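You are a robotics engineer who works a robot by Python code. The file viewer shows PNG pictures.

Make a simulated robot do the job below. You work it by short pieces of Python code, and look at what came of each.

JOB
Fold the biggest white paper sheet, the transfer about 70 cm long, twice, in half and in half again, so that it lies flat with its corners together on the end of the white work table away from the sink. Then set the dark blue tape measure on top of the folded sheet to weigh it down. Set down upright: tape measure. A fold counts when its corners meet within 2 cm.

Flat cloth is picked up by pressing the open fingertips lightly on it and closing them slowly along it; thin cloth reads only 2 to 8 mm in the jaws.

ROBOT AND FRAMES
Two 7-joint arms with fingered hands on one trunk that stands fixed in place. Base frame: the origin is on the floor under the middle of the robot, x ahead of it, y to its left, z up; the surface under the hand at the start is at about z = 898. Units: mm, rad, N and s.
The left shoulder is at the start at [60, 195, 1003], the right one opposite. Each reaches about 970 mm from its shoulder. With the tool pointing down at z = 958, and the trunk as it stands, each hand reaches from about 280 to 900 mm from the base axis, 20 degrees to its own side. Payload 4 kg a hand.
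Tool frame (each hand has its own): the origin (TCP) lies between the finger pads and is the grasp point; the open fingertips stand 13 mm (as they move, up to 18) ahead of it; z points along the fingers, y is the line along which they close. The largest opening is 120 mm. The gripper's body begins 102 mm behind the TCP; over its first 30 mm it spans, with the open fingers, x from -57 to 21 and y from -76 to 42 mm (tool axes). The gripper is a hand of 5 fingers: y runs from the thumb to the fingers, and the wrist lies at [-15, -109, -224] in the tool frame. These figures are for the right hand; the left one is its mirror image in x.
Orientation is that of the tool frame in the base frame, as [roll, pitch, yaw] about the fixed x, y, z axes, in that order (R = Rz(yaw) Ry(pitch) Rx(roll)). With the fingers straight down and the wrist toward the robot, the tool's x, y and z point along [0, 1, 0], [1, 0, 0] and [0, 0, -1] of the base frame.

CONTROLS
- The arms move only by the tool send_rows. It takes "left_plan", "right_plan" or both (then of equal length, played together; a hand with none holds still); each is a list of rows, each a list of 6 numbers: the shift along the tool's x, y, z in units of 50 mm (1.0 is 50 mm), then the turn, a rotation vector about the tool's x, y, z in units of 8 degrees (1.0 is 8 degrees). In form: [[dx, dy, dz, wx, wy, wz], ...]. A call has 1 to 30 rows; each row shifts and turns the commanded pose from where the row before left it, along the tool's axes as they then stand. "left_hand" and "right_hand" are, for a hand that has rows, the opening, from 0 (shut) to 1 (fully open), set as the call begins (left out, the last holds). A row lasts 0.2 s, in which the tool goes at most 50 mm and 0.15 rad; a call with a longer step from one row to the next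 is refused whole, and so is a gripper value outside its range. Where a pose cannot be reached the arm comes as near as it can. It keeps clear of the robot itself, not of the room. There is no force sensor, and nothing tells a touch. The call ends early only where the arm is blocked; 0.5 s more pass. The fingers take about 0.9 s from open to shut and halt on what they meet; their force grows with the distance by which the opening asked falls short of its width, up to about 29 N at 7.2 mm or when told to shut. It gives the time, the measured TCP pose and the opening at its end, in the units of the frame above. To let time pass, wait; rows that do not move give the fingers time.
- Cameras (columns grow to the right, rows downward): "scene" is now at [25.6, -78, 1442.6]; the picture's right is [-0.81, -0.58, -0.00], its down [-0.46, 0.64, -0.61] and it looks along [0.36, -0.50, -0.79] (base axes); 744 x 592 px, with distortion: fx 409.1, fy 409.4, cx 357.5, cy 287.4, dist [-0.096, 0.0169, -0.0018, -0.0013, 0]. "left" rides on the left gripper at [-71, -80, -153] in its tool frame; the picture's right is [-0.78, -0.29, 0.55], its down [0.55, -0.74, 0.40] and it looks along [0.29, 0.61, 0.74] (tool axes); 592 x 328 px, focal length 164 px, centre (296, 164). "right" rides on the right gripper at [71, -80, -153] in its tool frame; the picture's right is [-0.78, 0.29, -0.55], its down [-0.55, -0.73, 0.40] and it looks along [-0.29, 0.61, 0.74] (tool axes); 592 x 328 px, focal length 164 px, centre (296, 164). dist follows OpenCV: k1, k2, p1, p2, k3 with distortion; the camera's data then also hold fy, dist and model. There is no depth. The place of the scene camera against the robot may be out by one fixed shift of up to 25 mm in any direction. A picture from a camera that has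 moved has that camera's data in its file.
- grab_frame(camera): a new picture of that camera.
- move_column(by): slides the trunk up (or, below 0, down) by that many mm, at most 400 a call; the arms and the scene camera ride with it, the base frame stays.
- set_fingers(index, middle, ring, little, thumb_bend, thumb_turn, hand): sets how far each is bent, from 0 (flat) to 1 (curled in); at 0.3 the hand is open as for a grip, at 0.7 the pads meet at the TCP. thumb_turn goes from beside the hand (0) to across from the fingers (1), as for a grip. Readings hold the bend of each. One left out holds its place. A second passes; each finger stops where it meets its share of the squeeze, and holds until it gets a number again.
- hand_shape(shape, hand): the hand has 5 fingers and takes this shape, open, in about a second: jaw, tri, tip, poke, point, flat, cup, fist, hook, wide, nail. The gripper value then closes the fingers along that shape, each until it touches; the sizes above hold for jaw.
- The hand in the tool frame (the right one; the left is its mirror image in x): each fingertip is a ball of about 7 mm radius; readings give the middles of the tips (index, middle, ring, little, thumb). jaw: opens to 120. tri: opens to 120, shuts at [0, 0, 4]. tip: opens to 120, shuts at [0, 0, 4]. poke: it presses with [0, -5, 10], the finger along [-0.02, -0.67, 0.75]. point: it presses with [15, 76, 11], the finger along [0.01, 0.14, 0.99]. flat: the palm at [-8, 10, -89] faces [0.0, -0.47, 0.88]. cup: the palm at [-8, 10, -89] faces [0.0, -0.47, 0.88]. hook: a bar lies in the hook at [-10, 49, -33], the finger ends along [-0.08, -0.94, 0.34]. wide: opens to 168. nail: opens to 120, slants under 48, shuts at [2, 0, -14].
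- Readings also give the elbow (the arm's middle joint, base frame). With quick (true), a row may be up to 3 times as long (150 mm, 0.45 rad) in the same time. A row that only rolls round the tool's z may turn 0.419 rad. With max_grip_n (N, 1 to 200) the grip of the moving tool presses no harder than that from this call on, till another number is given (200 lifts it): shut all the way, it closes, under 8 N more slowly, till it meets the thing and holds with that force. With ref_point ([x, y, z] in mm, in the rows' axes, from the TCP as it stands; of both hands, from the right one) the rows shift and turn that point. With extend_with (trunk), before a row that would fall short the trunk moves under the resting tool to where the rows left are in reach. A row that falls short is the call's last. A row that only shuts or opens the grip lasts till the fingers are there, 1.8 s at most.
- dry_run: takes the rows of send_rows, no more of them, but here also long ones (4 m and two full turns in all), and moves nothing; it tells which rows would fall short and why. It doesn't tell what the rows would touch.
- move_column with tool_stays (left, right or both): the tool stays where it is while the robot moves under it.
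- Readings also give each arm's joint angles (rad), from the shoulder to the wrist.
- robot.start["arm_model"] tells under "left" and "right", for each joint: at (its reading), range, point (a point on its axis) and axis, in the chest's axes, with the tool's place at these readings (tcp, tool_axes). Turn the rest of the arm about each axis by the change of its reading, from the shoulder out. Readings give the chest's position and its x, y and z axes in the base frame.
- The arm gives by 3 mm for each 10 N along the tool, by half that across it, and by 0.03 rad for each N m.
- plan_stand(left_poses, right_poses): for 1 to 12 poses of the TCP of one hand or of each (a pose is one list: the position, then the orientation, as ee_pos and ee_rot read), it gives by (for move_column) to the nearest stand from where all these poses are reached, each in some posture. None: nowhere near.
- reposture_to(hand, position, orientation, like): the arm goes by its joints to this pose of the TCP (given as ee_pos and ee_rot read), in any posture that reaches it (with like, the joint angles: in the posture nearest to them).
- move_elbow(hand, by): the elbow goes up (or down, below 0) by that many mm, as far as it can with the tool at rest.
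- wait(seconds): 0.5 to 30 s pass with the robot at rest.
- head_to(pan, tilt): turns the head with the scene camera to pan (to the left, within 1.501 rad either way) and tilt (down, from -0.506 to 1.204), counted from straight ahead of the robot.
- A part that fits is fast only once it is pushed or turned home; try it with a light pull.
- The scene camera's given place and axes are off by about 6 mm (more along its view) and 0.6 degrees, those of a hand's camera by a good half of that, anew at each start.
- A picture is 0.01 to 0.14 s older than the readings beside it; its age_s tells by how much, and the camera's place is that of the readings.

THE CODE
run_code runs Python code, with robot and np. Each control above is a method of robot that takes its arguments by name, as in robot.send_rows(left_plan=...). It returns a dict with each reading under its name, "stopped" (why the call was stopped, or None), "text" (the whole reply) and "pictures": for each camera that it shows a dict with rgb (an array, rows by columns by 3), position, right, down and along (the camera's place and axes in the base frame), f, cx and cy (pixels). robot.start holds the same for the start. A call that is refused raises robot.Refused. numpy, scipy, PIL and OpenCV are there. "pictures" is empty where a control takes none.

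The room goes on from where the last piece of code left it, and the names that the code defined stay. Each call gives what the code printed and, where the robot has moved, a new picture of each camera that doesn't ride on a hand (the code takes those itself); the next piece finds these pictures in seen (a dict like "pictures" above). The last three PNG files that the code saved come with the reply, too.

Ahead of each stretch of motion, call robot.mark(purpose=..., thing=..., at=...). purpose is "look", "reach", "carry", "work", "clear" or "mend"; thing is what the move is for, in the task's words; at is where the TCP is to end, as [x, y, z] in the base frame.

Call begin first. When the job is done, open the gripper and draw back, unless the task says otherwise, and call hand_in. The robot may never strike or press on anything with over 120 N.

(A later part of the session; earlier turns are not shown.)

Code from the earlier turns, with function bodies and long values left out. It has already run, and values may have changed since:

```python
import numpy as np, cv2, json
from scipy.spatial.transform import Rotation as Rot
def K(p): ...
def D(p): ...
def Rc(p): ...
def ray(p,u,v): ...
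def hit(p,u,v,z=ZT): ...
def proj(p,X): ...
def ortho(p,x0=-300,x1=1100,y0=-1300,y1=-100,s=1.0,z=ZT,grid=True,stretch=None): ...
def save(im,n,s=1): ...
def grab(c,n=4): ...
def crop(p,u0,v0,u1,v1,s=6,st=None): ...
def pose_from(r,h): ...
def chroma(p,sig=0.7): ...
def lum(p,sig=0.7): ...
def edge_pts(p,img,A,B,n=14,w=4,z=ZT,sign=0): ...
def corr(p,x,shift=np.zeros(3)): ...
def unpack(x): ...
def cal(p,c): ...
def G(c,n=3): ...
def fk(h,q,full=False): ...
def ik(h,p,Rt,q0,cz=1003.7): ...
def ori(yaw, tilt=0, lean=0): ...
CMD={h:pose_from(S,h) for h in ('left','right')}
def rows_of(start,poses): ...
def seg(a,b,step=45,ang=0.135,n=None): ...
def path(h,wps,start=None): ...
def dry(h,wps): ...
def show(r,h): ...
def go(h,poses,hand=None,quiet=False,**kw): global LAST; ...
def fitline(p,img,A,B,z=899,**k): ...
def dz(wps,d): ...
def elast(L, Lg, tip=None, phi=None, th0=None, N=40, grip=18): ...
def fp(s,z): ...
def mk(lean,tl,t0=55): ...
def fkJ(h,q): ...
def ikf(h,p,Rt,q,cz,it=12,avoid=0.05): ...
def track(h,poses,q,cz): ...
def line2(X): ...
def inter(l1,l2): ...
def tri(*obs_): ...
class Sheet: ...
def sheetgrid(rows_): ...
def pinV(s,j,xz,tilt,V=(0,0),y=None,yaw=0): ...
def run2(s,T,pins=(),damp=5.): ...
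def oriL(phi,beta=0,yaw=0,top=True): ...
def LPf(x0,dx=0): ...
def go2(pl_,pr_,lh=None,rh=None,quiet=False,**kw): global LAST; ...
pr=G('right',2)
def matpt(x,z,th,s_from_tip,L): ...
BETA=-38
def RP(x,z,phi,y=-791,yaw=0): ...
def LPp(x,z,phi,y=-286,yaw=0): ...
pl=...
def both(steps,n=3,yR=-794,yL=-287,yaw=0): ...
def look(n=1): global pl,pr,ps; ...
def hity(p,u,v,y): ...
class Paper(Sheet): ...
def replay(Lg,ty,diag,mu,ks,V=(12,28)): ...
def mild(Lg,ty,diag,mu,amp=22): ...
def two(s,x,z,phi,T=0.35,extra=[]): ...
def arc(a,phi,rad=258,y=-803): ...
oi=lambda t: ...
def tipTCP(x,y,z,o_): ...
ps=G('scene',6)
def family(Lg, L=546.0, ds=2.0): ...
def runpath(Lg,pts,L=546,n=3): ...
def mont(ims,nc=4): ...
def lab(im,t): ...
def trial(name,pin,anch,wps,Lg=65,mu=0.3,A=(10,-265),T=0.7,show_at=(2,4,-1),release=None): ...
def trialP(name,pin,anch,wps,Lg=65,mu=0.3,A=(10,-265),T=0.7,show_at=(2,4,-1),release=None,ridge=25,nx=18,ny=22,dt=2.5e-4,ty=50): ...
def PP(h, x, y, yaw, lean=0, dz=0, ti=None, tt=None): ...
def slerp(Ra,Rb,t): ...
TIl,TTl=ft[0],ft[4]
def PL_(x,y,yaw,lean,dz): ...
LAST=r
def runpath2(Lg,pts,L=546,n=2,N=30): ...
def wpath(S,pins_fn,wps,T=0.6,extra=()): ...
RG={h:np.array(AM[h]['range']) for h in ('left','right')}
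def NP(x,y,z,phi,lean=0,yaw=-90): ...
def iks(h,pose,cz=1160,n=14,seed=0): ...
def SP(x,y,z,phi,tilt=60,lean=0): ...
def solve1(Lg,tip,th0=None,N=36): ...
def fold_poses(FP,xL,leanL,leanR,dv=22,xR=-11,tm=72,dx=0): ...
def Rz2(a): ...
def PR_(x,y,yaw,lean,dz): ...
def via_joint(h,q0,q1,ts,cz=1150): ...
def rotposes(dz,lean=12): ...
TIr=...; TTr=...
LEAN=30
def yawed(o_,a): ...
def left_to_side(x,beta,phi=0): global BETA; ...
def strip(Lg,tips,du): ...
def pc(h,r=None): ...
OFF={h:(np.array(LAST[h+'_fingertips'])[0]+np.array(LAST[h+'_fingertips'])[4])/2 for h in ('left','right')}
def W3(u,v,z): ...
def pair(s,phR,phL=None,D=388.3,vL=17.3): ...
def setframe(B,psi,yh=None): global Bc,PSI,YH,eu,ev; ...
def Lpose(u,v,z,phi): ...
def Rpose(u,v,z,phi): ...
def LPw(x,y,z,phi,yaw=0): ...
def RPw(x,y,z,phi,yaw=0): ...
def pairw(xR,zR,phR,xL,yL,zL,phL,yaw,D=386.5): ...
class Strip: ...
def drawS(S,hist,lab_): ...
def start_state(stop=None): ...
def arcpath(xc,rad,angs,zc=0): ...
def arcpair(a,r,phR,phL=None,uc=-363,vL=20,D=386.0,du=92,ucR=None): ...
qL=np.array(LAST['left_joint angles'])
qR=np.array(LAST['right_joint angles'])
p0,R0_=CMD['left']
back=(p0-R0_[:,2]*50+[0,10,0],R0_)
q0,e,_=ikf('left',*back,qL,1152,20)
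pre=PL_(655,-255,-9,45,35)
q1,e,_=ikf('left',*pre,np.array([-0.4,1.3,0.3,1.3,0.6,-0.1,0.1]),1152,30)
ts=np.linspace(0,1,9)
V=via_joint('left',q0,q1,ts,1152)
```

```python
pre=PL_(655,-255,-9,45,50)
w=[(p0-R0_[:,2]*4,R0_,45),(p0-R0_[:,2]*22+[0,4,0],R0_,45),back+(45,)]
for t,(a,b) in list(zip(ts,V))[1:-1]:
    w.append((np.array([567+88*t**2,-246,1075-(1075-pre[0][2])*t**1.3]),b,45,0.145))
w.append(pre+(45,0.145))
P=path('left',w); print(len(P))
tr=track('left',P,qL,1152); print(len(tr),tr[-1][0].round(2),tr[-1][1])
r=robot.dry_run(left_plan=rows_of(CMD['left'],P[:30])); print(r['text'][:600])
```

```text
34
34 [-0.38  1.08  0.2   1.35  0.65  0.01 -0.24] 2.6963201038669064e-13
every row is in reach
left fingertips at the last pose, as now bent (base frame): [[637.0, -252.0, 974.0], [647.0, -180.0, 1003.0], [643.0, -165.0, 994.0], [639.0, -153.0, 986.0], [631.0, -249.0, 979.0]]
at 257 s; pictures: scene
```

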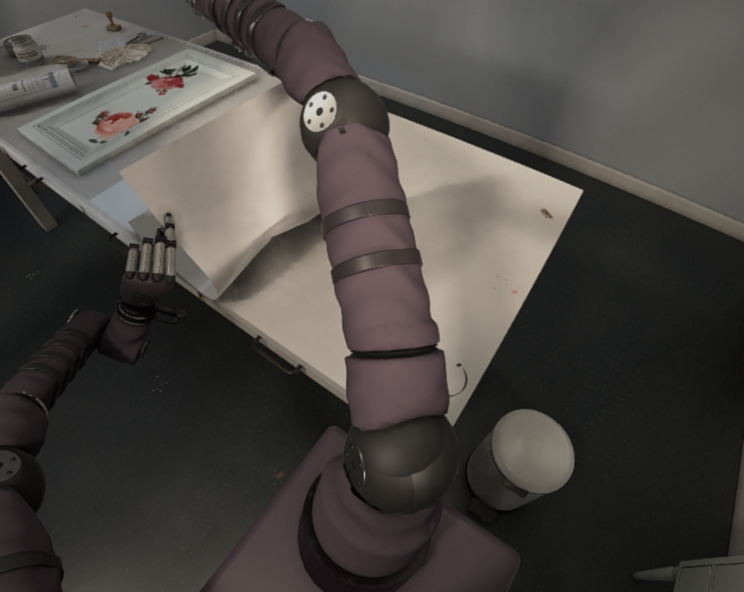

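```python
def flow(h,wps,step=45,ang=0.135,start=None):
    # even pace through the waypoints
    cur=start or CMD[h]; K=[cur]+[w[:2] for w in wps]; d=[0]
    for a,b in zip(K[:-1],K[1:]):
        d.append(d[-1]+max(np.linalg.norm(np.array(b[0])-a[0])/step,Rot.from_matrix(a[1].T@b[1]).magnitude()/ang,1e-6))
    n=max(1,int(np.ceil(d[-1]))); out=[]
    for s in np.linspace(0,d[-1],n+1)[1:]:
        i=min(np.searchsorted(d,s-1e-9)-1,len(K)-2); i=max(i,0); f=(s-d[i])/(d[i+1]-d[i]); a,b=K[i],K[i+1]
        out.append((np.array(a[0],float)*(1-f)+np.array(b[0],float)*f,a[1]@Rot.from_rotvec(Rot.from_matrix(a[1].T@b[1]).as_rotvec()*f).as_matrix()))
    return out
P=[w[0][:2],w[1][:2]]; P+=flow('left',w[2:],45,0.14,start=P[-1]); print(len(P))
robot.mark(purpose='reach',thing='lower half of the paper sheet, to hold it still for the fold',at=[float(v) for v in PL_(655,-324,-9,45,-4)[0]])
go('left',P[:14],hand=0.4,quiet=True)
go('left',P[14:],hand=1.0)
look(3); save(ortho(ps,300,1100,-1000,-150,1.3),'o.png')
```

```text
32
left t 264.4 pos [654.2, -251.3, 958.2] cmd [ 654.8 -252.8  957.9] rot err [-0.02  0.13 -0.07] w 119.8 stopped None
  bend [0.3, 0.93, 0.95, 0.96, 0.3, 0.97] q [-0.372, 1.063, 0.199, 1.356, 0.738, 0.019, -0.328] elbow [360.3, 125.1, 1328.3] chest z 1152.8
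  tips [[(719.7), (-265.9), (955.4)], [(653.6), (-205.5), (992.5)], [(652.8), (-186.4), (987.5)], [(656.5), (-172.8), (983.2)], [(587.4), (-242.3), (955.0)]]
at 264 s; pictures: scene, h.png, o.png
```

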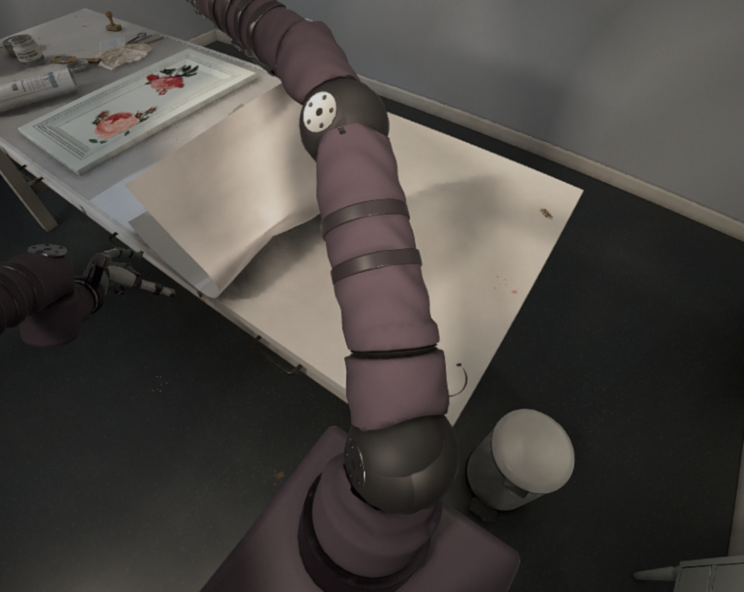

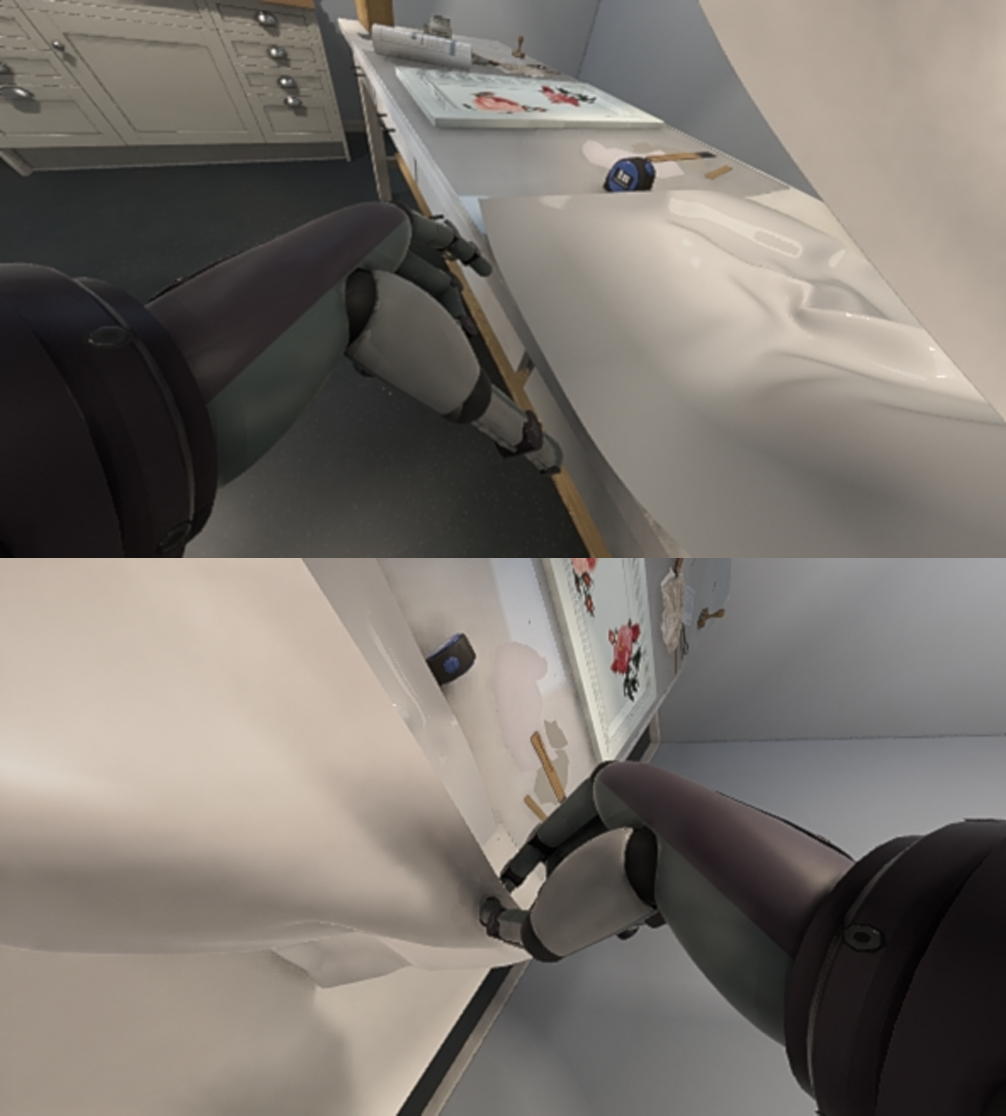

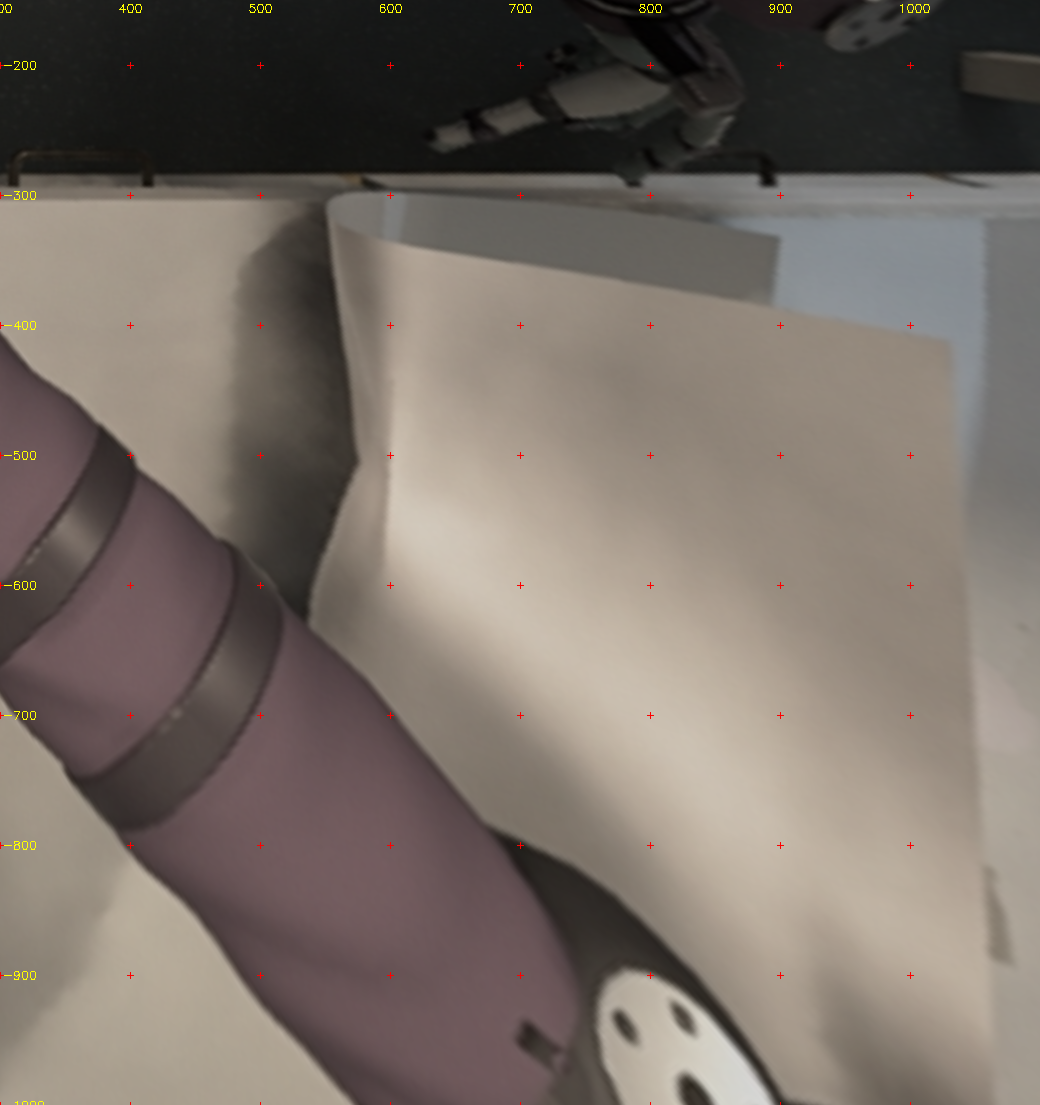

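```python
save(crop(pl,250,60,592,328,4),'l.png')
save(crop(ps,100,150,300,320,6),'s.png')
print(pl['position'])
```

```text
[ 578.4109 -181.5595 1113.8654]
at 264 s; pictures: l.png, s.png
```

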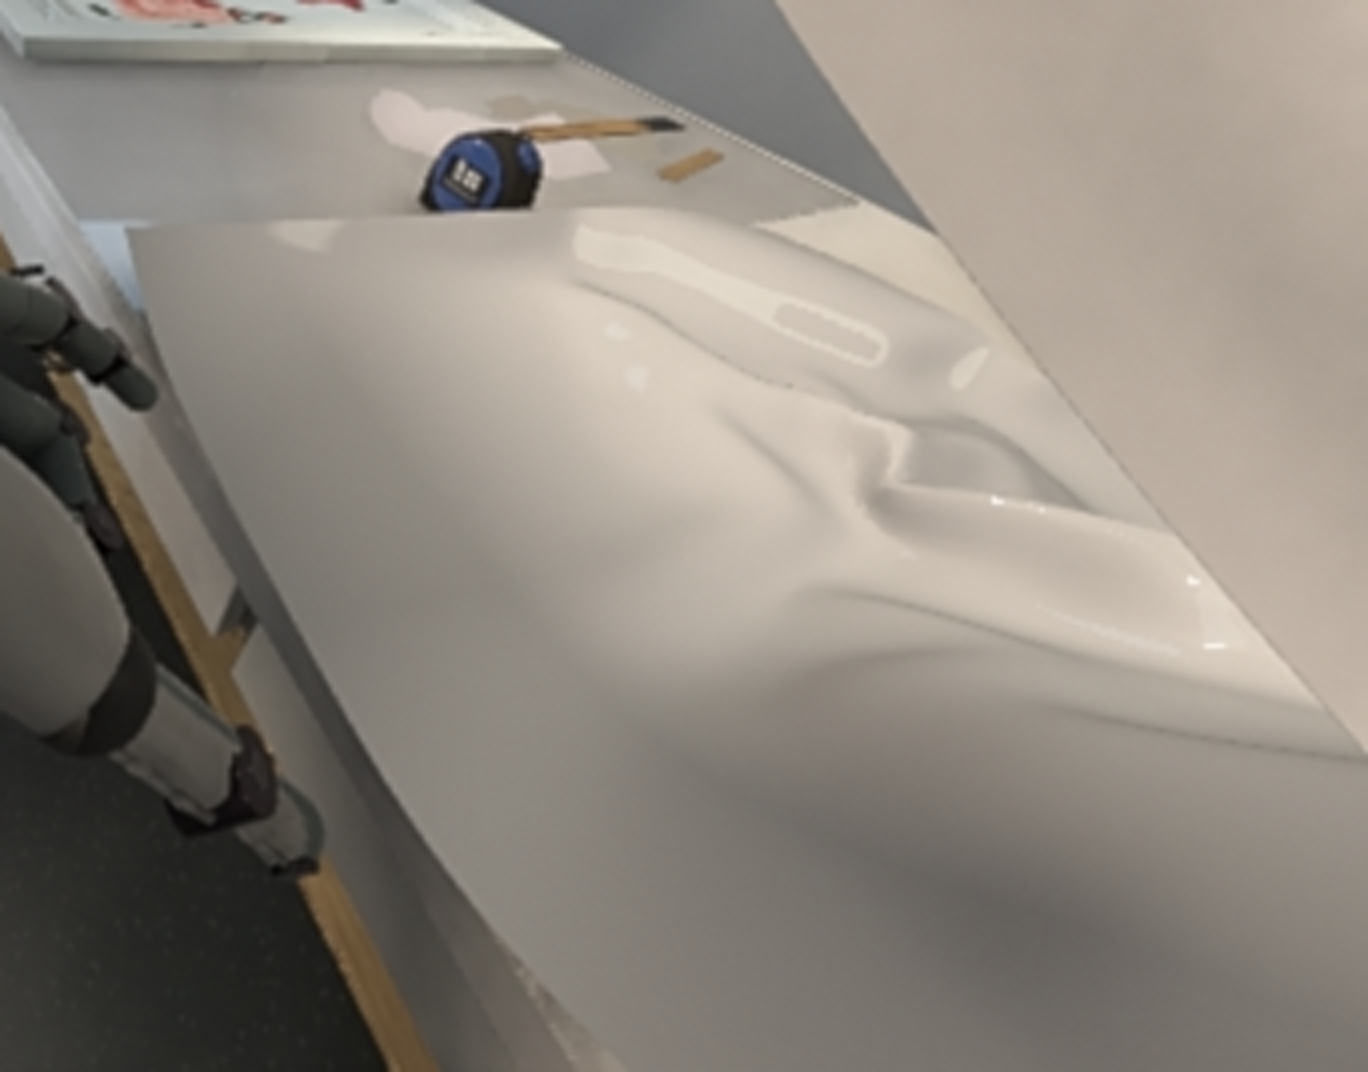

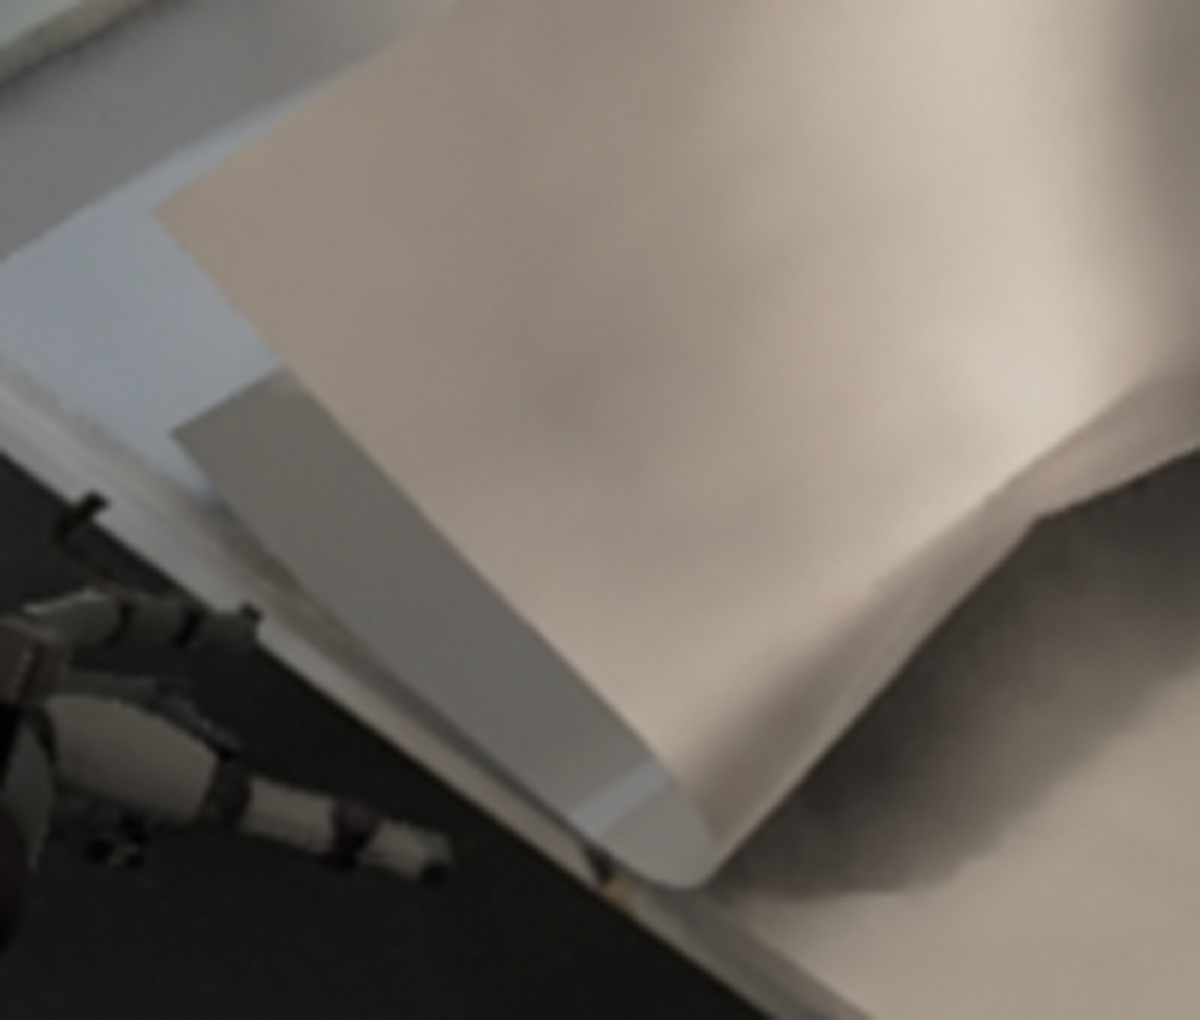

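```python
def cp(u,v,u0,v0,s): return np.array([u0+(u+0.5)/s-0.5,v0+(v+0.5)/s-0.5])
print('B',tri((pl,cp(130,230,250,60,4)),(ps,cp(173,433,100,150,6))))
def curve3(pa,ca,pb,cb):
    # points ca in picture pa, polyline cb in picture pb -> 3D
    cb=np.array(cb); dense=np.vstack([np.linspace(a,b,60) for a,b in zip(cb[:-1],cb[1:])]); out=[]
    for c in ca:
        d=ray(pa,*c); o=np.array(pa['position']); T=np.arange(80,1400,0.5); X=o+T[:,None]*d; uv=proj(pb,X)
        D=np.linalg.norm(uv[:,None]-dense[None],axis=2).min(1); k=np.nanargmin(D); out.append(np.r_[X[k],D[k]])
    return np.array(out)
eS=[cp(u,v,100,150,6) for u,v in [(173,433),(225,505),(300,590),(400,685),(500,772),(590,845),(640,878),(680,888),(705,878),(712,845),(690,795),(660,760),(540,635),(285,365),(155,210)]]
eL=[cp(u,v,250,60,4) for u,v in [(130,230),(150,325),(185,425),(240,530),(310,660),(390,790),(500,940),(570,1015),(620,1068)]]
print(curve3(pl,eL,ps,eS[:9]).round(1))
print(curve3(pl,[cp(u,v,250,60,4) for u,v in [(780,0),(935,230),(1175,535),(1365,755)]],ps,eS[9:]).round(1))
pl_tape=pl
```

```text
B (array([ 861.9, -322.1,  926.2]), [[-0.1, -0.1], [0.1, 0.0]])
[[ 860.3 -321.5  927.     0. ]
 [ 810.1 -314.   903.2    0. ]
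 [ 754.7 -309.8  886.5    0.1]
 [ 690.5 -303.1  891.     0. ]
 [ 631.9 -298.9  892.7    0.1]
 [ 587.  -320.   854.1    0. ]
 [ 546.9 -286.1  926.3    0.5]
 [ 533.8 -281.4  943.4    0.1]
 [ 525.7 -280.3  950.5    0. ]]
[[ 627.8 -290.4 1103.     0.1]
 [ 597.6 -288.7 1089.6    0.3]
 [ 565.1 -285.6 1077.6    0.3]
 [ 546.9 -284.3 1071.6    0.2]]
at 264 s; pictures: none, as the robot has not moved
```

```python
anc=PL_(706,-331,-6.5,45,-4.5)
P=flow('left',[PL_(695,-305,-7,45,35),PL_(706,-330,-6.5,45,16)],35)+[PL_(706,-331,-6.5,45,6),PL_(706,-331,-6.5,45,0),anc]
tr=track('left',P,np.array(LAST['left_joint angles']),1152); print(len(P),len(tr),tr[-1][0].round(2),tr[-1][1])
robot.mark(purpose='reach',thing='lower half of the paper sheet, to hold it still for the fold',at=[float(v) for v in anc[0]])
go('left',P)
look(3); save(ortho(ps,300,1100,-1000,-150,1.3),'o.png')
```

```text
6 6 [-0.61  1.43 -0.11  0.84  0.75  0.16 -0.03] 3.06111178766429e-13
left t 266.0 pos [706.4, -327.0, 907.5] cmd [ 705.7 -328.9  903.4] rot err [-0.13 -0.05 -0.01] w 119.8 stopped None
  bend [0.3, 0.93, 0.95, 0.96, 0.3, 0.97] q [-0.592, 1.403, -0.075, 0.88, 0.731, 0.138, -0.04] elbow [355.1, 17.5, 1238.1] chest z 1152.9
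  tips [[(772.5), (-338.7), (904.8)], [(703.7), (-281.1), (941.7)], [(702.1), (-262.2), (936.6)], [(705.2), (-248.4), (932.2)], [(639.4), (-322.1), (906.7)]]
at 266 s; pictures: scene, h.png, o.png
```

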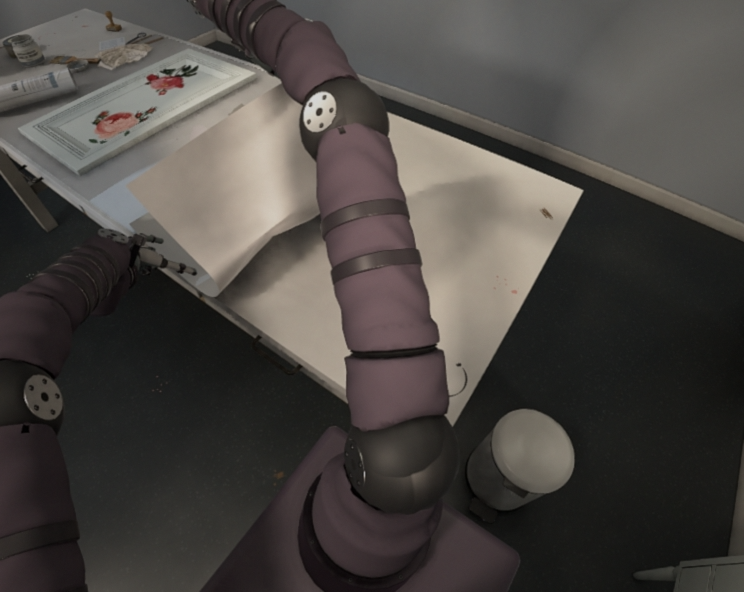

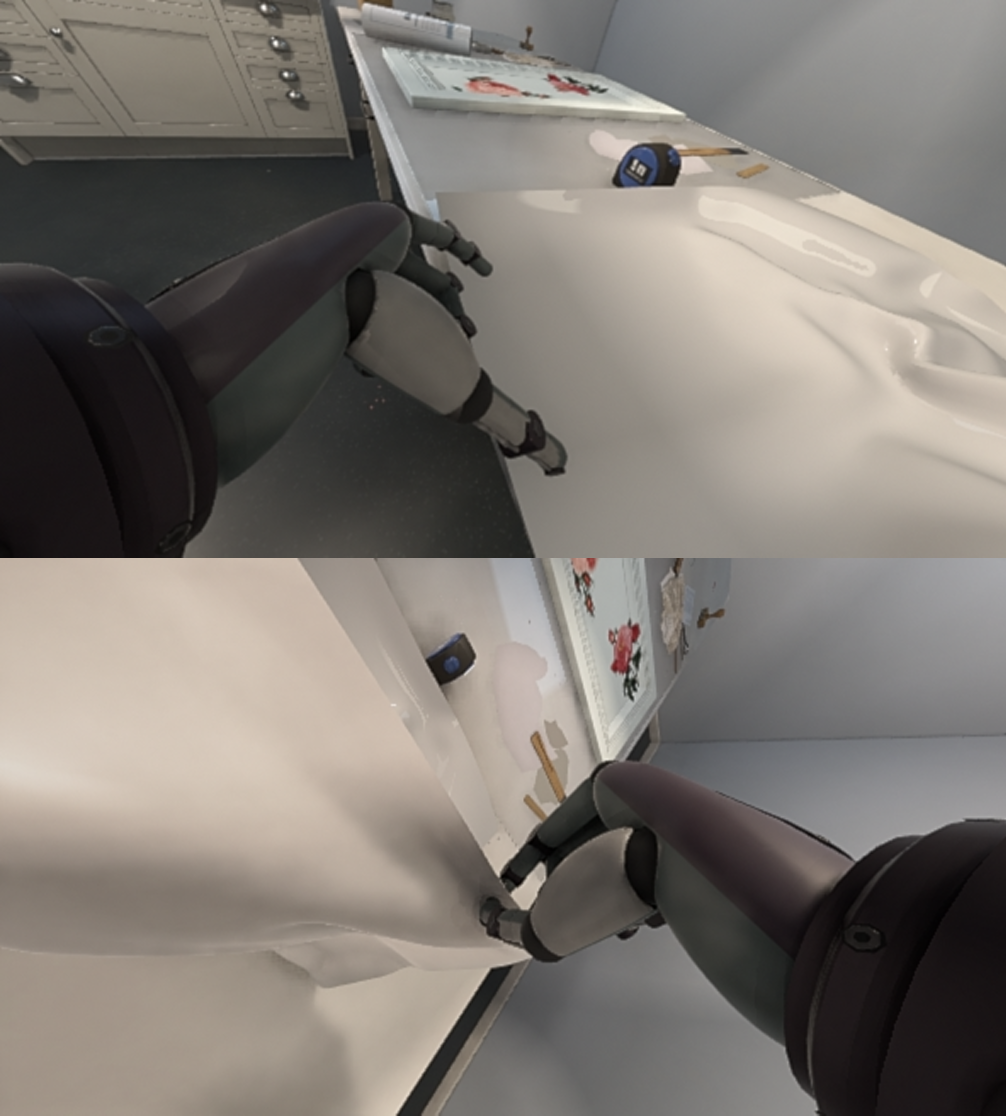

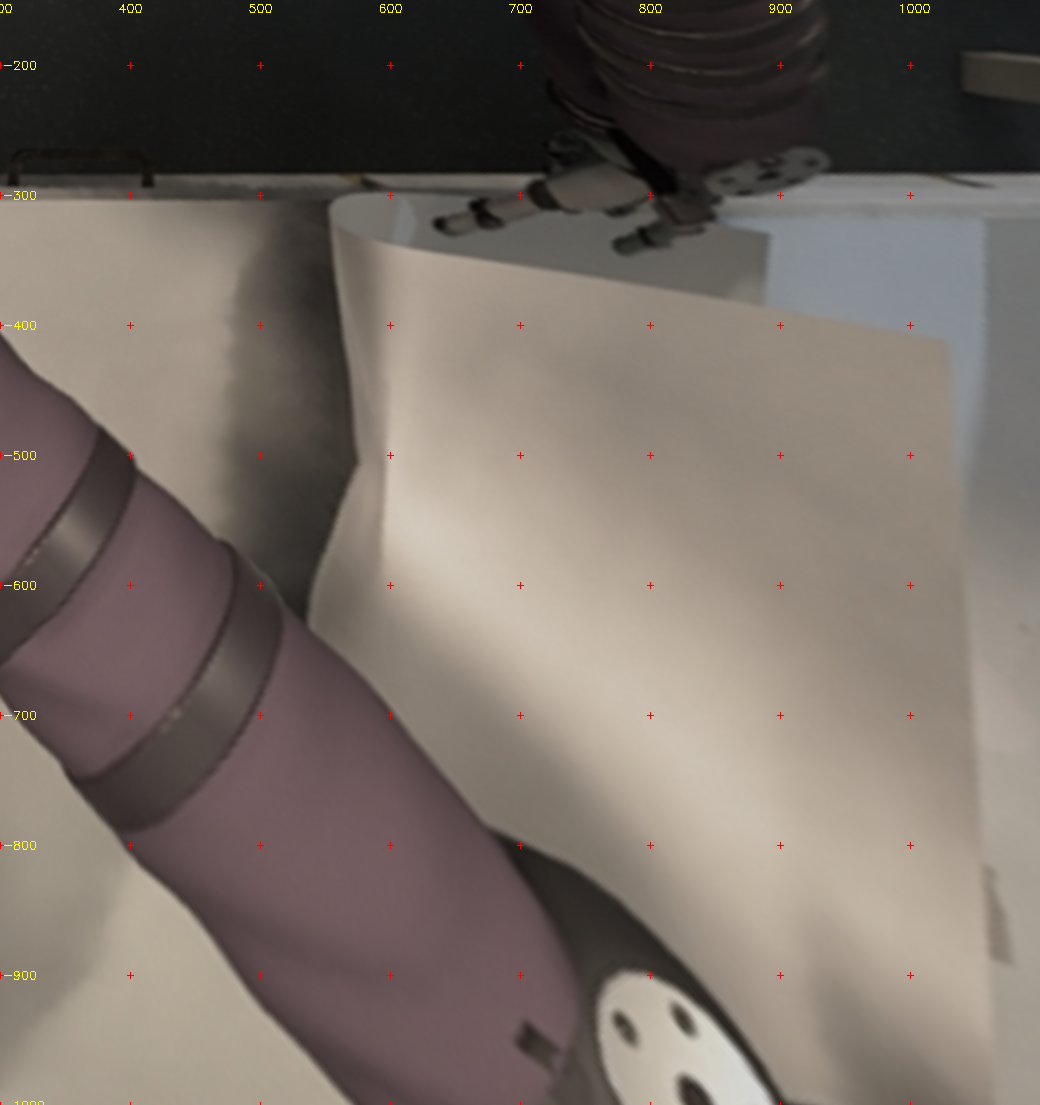

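```python
def baseframe(x,y,yaw): 
    return np.array([x,y])+Rz2(yaw)@[158.8,28.6]
def foldstep(x,y,yaw,ang,r,v,ph,dz=-4.8):
    B=baseframe(x,y,yaw); u=-350-r*np.cos(np.radians(ang)); z=r*np.sin(np.radians(ang)); p=B+Rz2(yaw)@[u,-v]
    return PL_(x,y,yaw,45,dz),RPw(p[0],p[1],z,ph,yaw+1)
print(foldstep(706,-331,-6.5,116.6,315,382,112)[1][0],CMD['right'][0],np.degrees(Rot.from_matrix(CMD['right'][1].T@foldstep(706,-331,-6.5,116.6,315,382,112)[1][1]).magnitude()))
S=[foldstep(706-276*s,-331-19*s,-6.5*(1-s),116.6+33.4*s,315+17*s,382+8*s,112+18*s) for s in (0.5-0.5*np.cos(np.linspace(0,np.pi,17)[1:]))]
PL=[a for a,b in S]; PR=[b for a,b in S]
print([b[0].round().tolist() for b in PR[::3]])
r=robot.dry_run(left_plan=rows_of(CMD['left'],PL),right_plan=rows_of(CMD['right'],PR)); print(r['text'][:600])
```

```text
[ 621.9608 -674.6194 1183.703 ] [ 619.5436 -674.3662 1184.6519] 1.9999999999999993
[[621.0, -675.0, 1183.0], [612.0, -682.0, 1173.0], [593.0, -693.0, 1148.0], [567.0, -703.0, 1112.0], [543.0, -708.0, 1079.0], [533.0, -709.0, 1066.0]]
every row is in reach
left fingertips at the last pose, as now bent (base frame): [[497.0, -351.0, 902.0], [422.0, -302.0, 938.0], [419.0, -284.0, 934.0], [419.0, -270.0, 929.0], [363.0, -349.0, 903.0]]
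right fingertips at the last pose, as now bent (base frame): [[532.0, -712.0, 1059.0], [570.0, -681.0, 1118.0], [579.0, -691.0, 1130.0], [586.0, -700.0, 1139.0], [524.0, -712.0, 1069.0]]
at 267 s; pictures: scene
```

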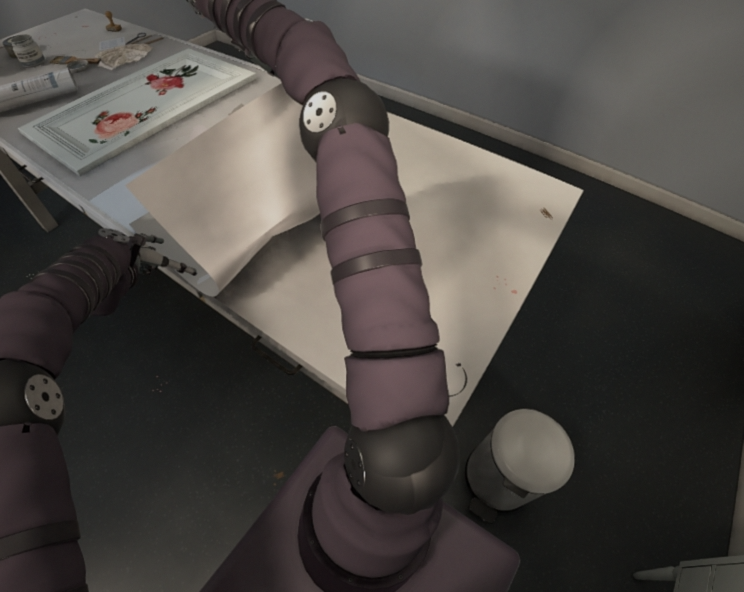

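```python
def ease(a,b,n): return a+(b-a)*(0.5-0.5*np.cos(np.linspace(0,np.pi,n+1)[1:]))
def FS(s): return foldstep(706-276*s,-331-19*s,-6.5*(1-s),116.6+33.4*s,315+17*s,382+8*s,112+18*s)
S=[FS(s) for s in ease(0,0.5,9)]
robot.mark(purpose='work',thing='paper sheet: first fold',at=[float(v) for v in S[-1][1][0]])
go2([a for a,b in S],[b for a,b in S])
look(3); save(ortho(ps,200,1000,-1000,-150,1.3),'o.png')
```

```text
left t 269.7 pos [568.9, -338.1, 907.2] cmd [ 567.5 -338.4  903.1] rot err [-0.3  -0.17  0.09] w 119.9 stopped None
  bend [0.29, 0.93, 0.95, 0.96, 0.28, 0.88] q [-0.461, 1.192, 0.353, 1.484, 0.688, -0.398, -0.204] elbow [357.5, 73.3, 1299.7] chest z 1153.3
  tips [[(636.9), (-345.5), (904.9)], [(563.5), (-292.4), (941.2)], [(560.8), (-273.6), (936.1)], [(563.1), (-259.7), (931.7)], [(501.8), (-337.1), (906.2)]]
right t 269.7 pos [584.2, -698.1, 1135.3] cmd [ 584.4 -696.9 1136.6] rot err [ 0.11  0.39 -0.43] w 0.0 stopped None
  bend [0.7, 1.0, 1.0, 1.0, 0.7, 1.0] q [0.668, 0.773, 0.569, 0.782, -1.086, 1.311, -0.503] elbow [283.7, -417.3, 1316.5] chest z 1153.3
  tips [[(584.0), (-701.3), (1129.4)], [(614.9), (-672.6), (1193.7)], [(621.1), (-681.7), (1206.6)], [(625.7), (-691.4), (1216.8)], [(574.5), (-699.2), (1136.5)]]
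at 270 s; pictures: scene, h.png, o.png
```

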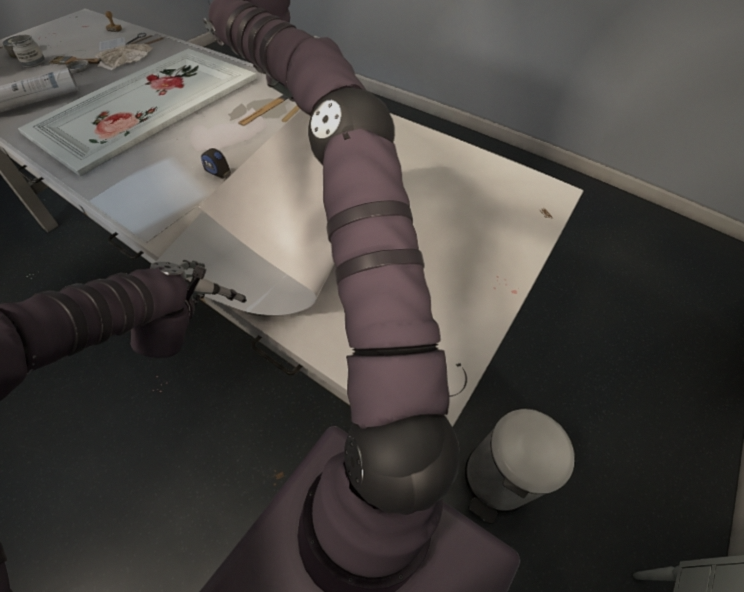

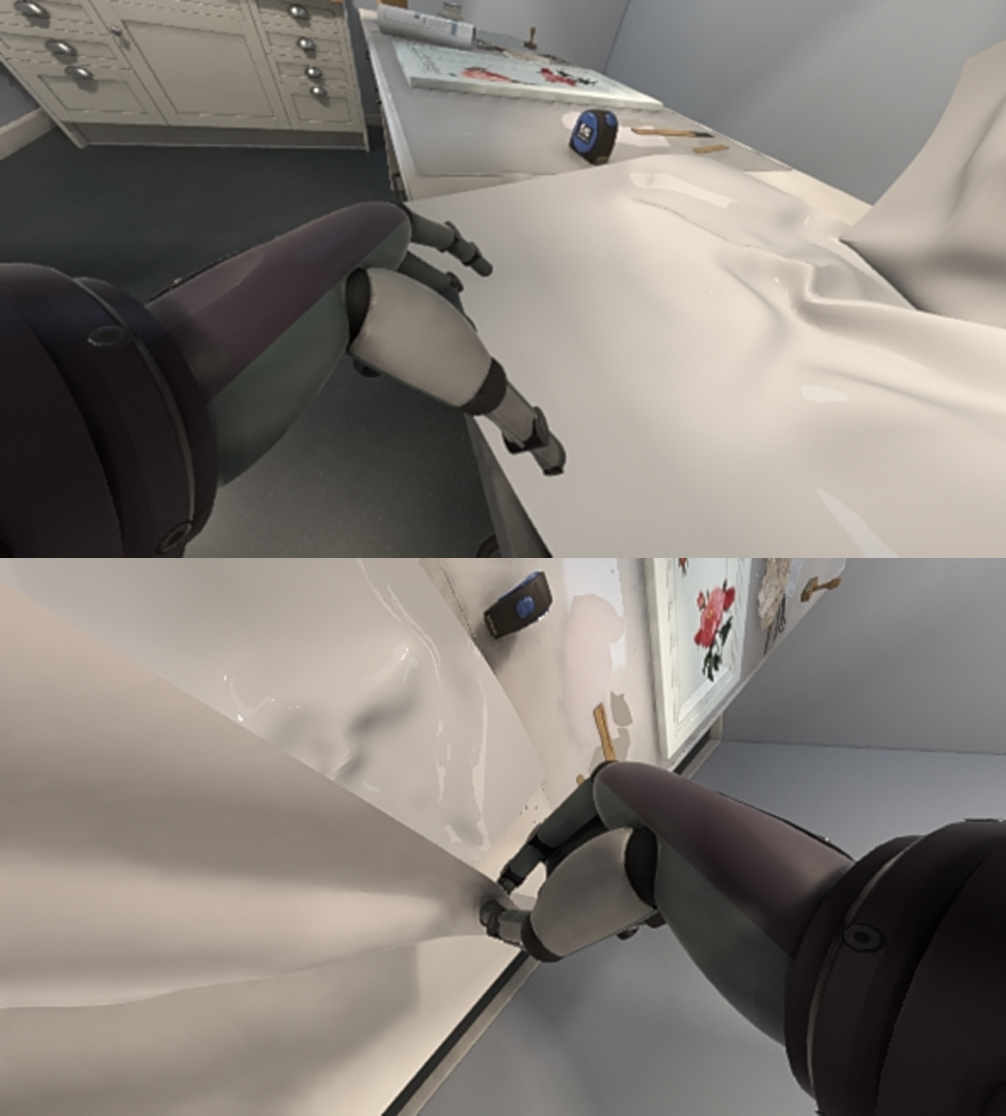

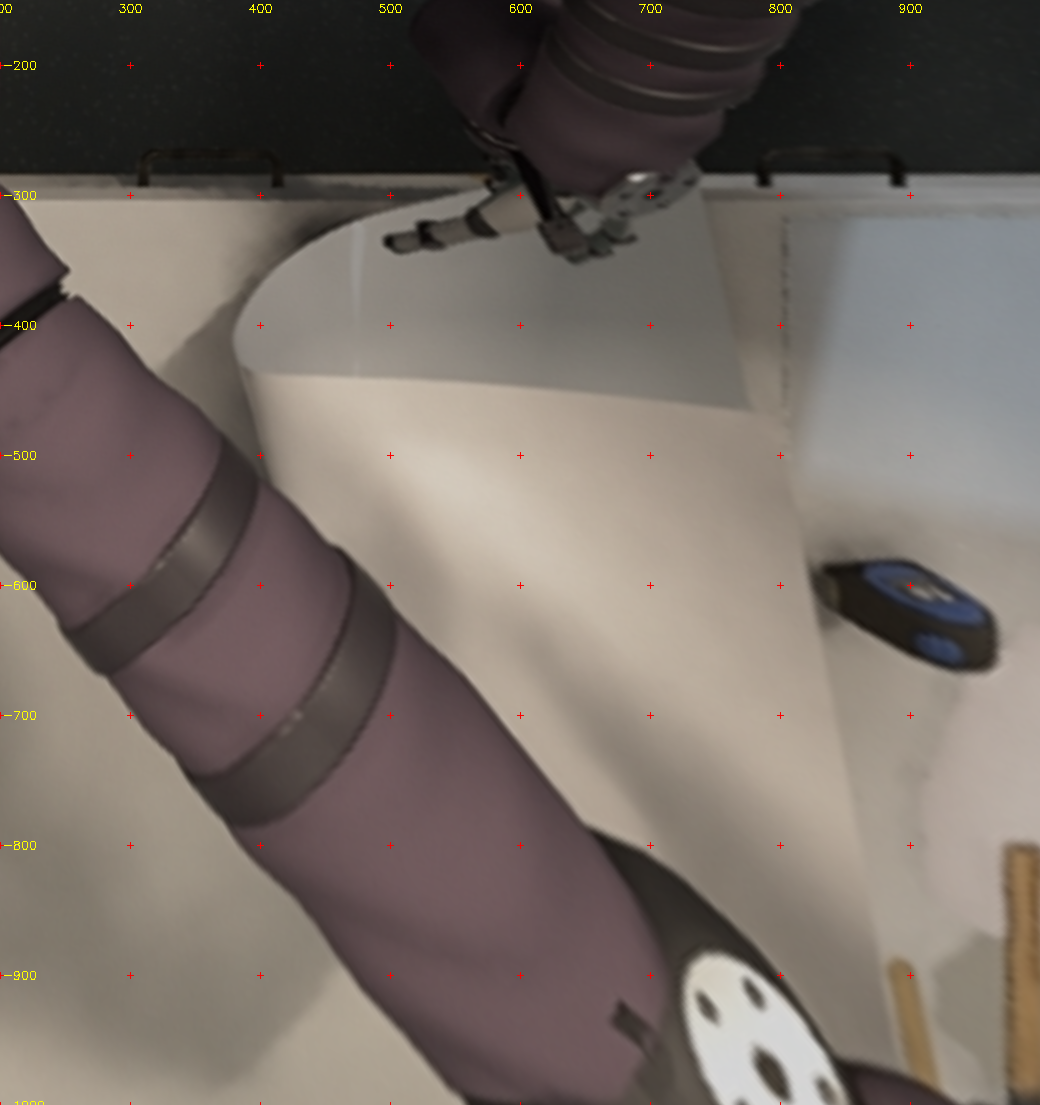

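```python
save(ortho(pr,300,1000,-1100,-300,1.3,stretch=(60,220)),'o.png')
save(crop(pl,250,0,592,328,3.5,(60,230)),'l.png')
save(crop(pr,0,0,400,328,3.2,(60,230)),'r.png')
print(pl['position'],pr['position'])
```

```text
[ 487.6897 -275.4619 1062.963 ] [ 572.0714 -561.4966 1261.8862]
at 270 s; pictures: o.png, l.png, r.png
```

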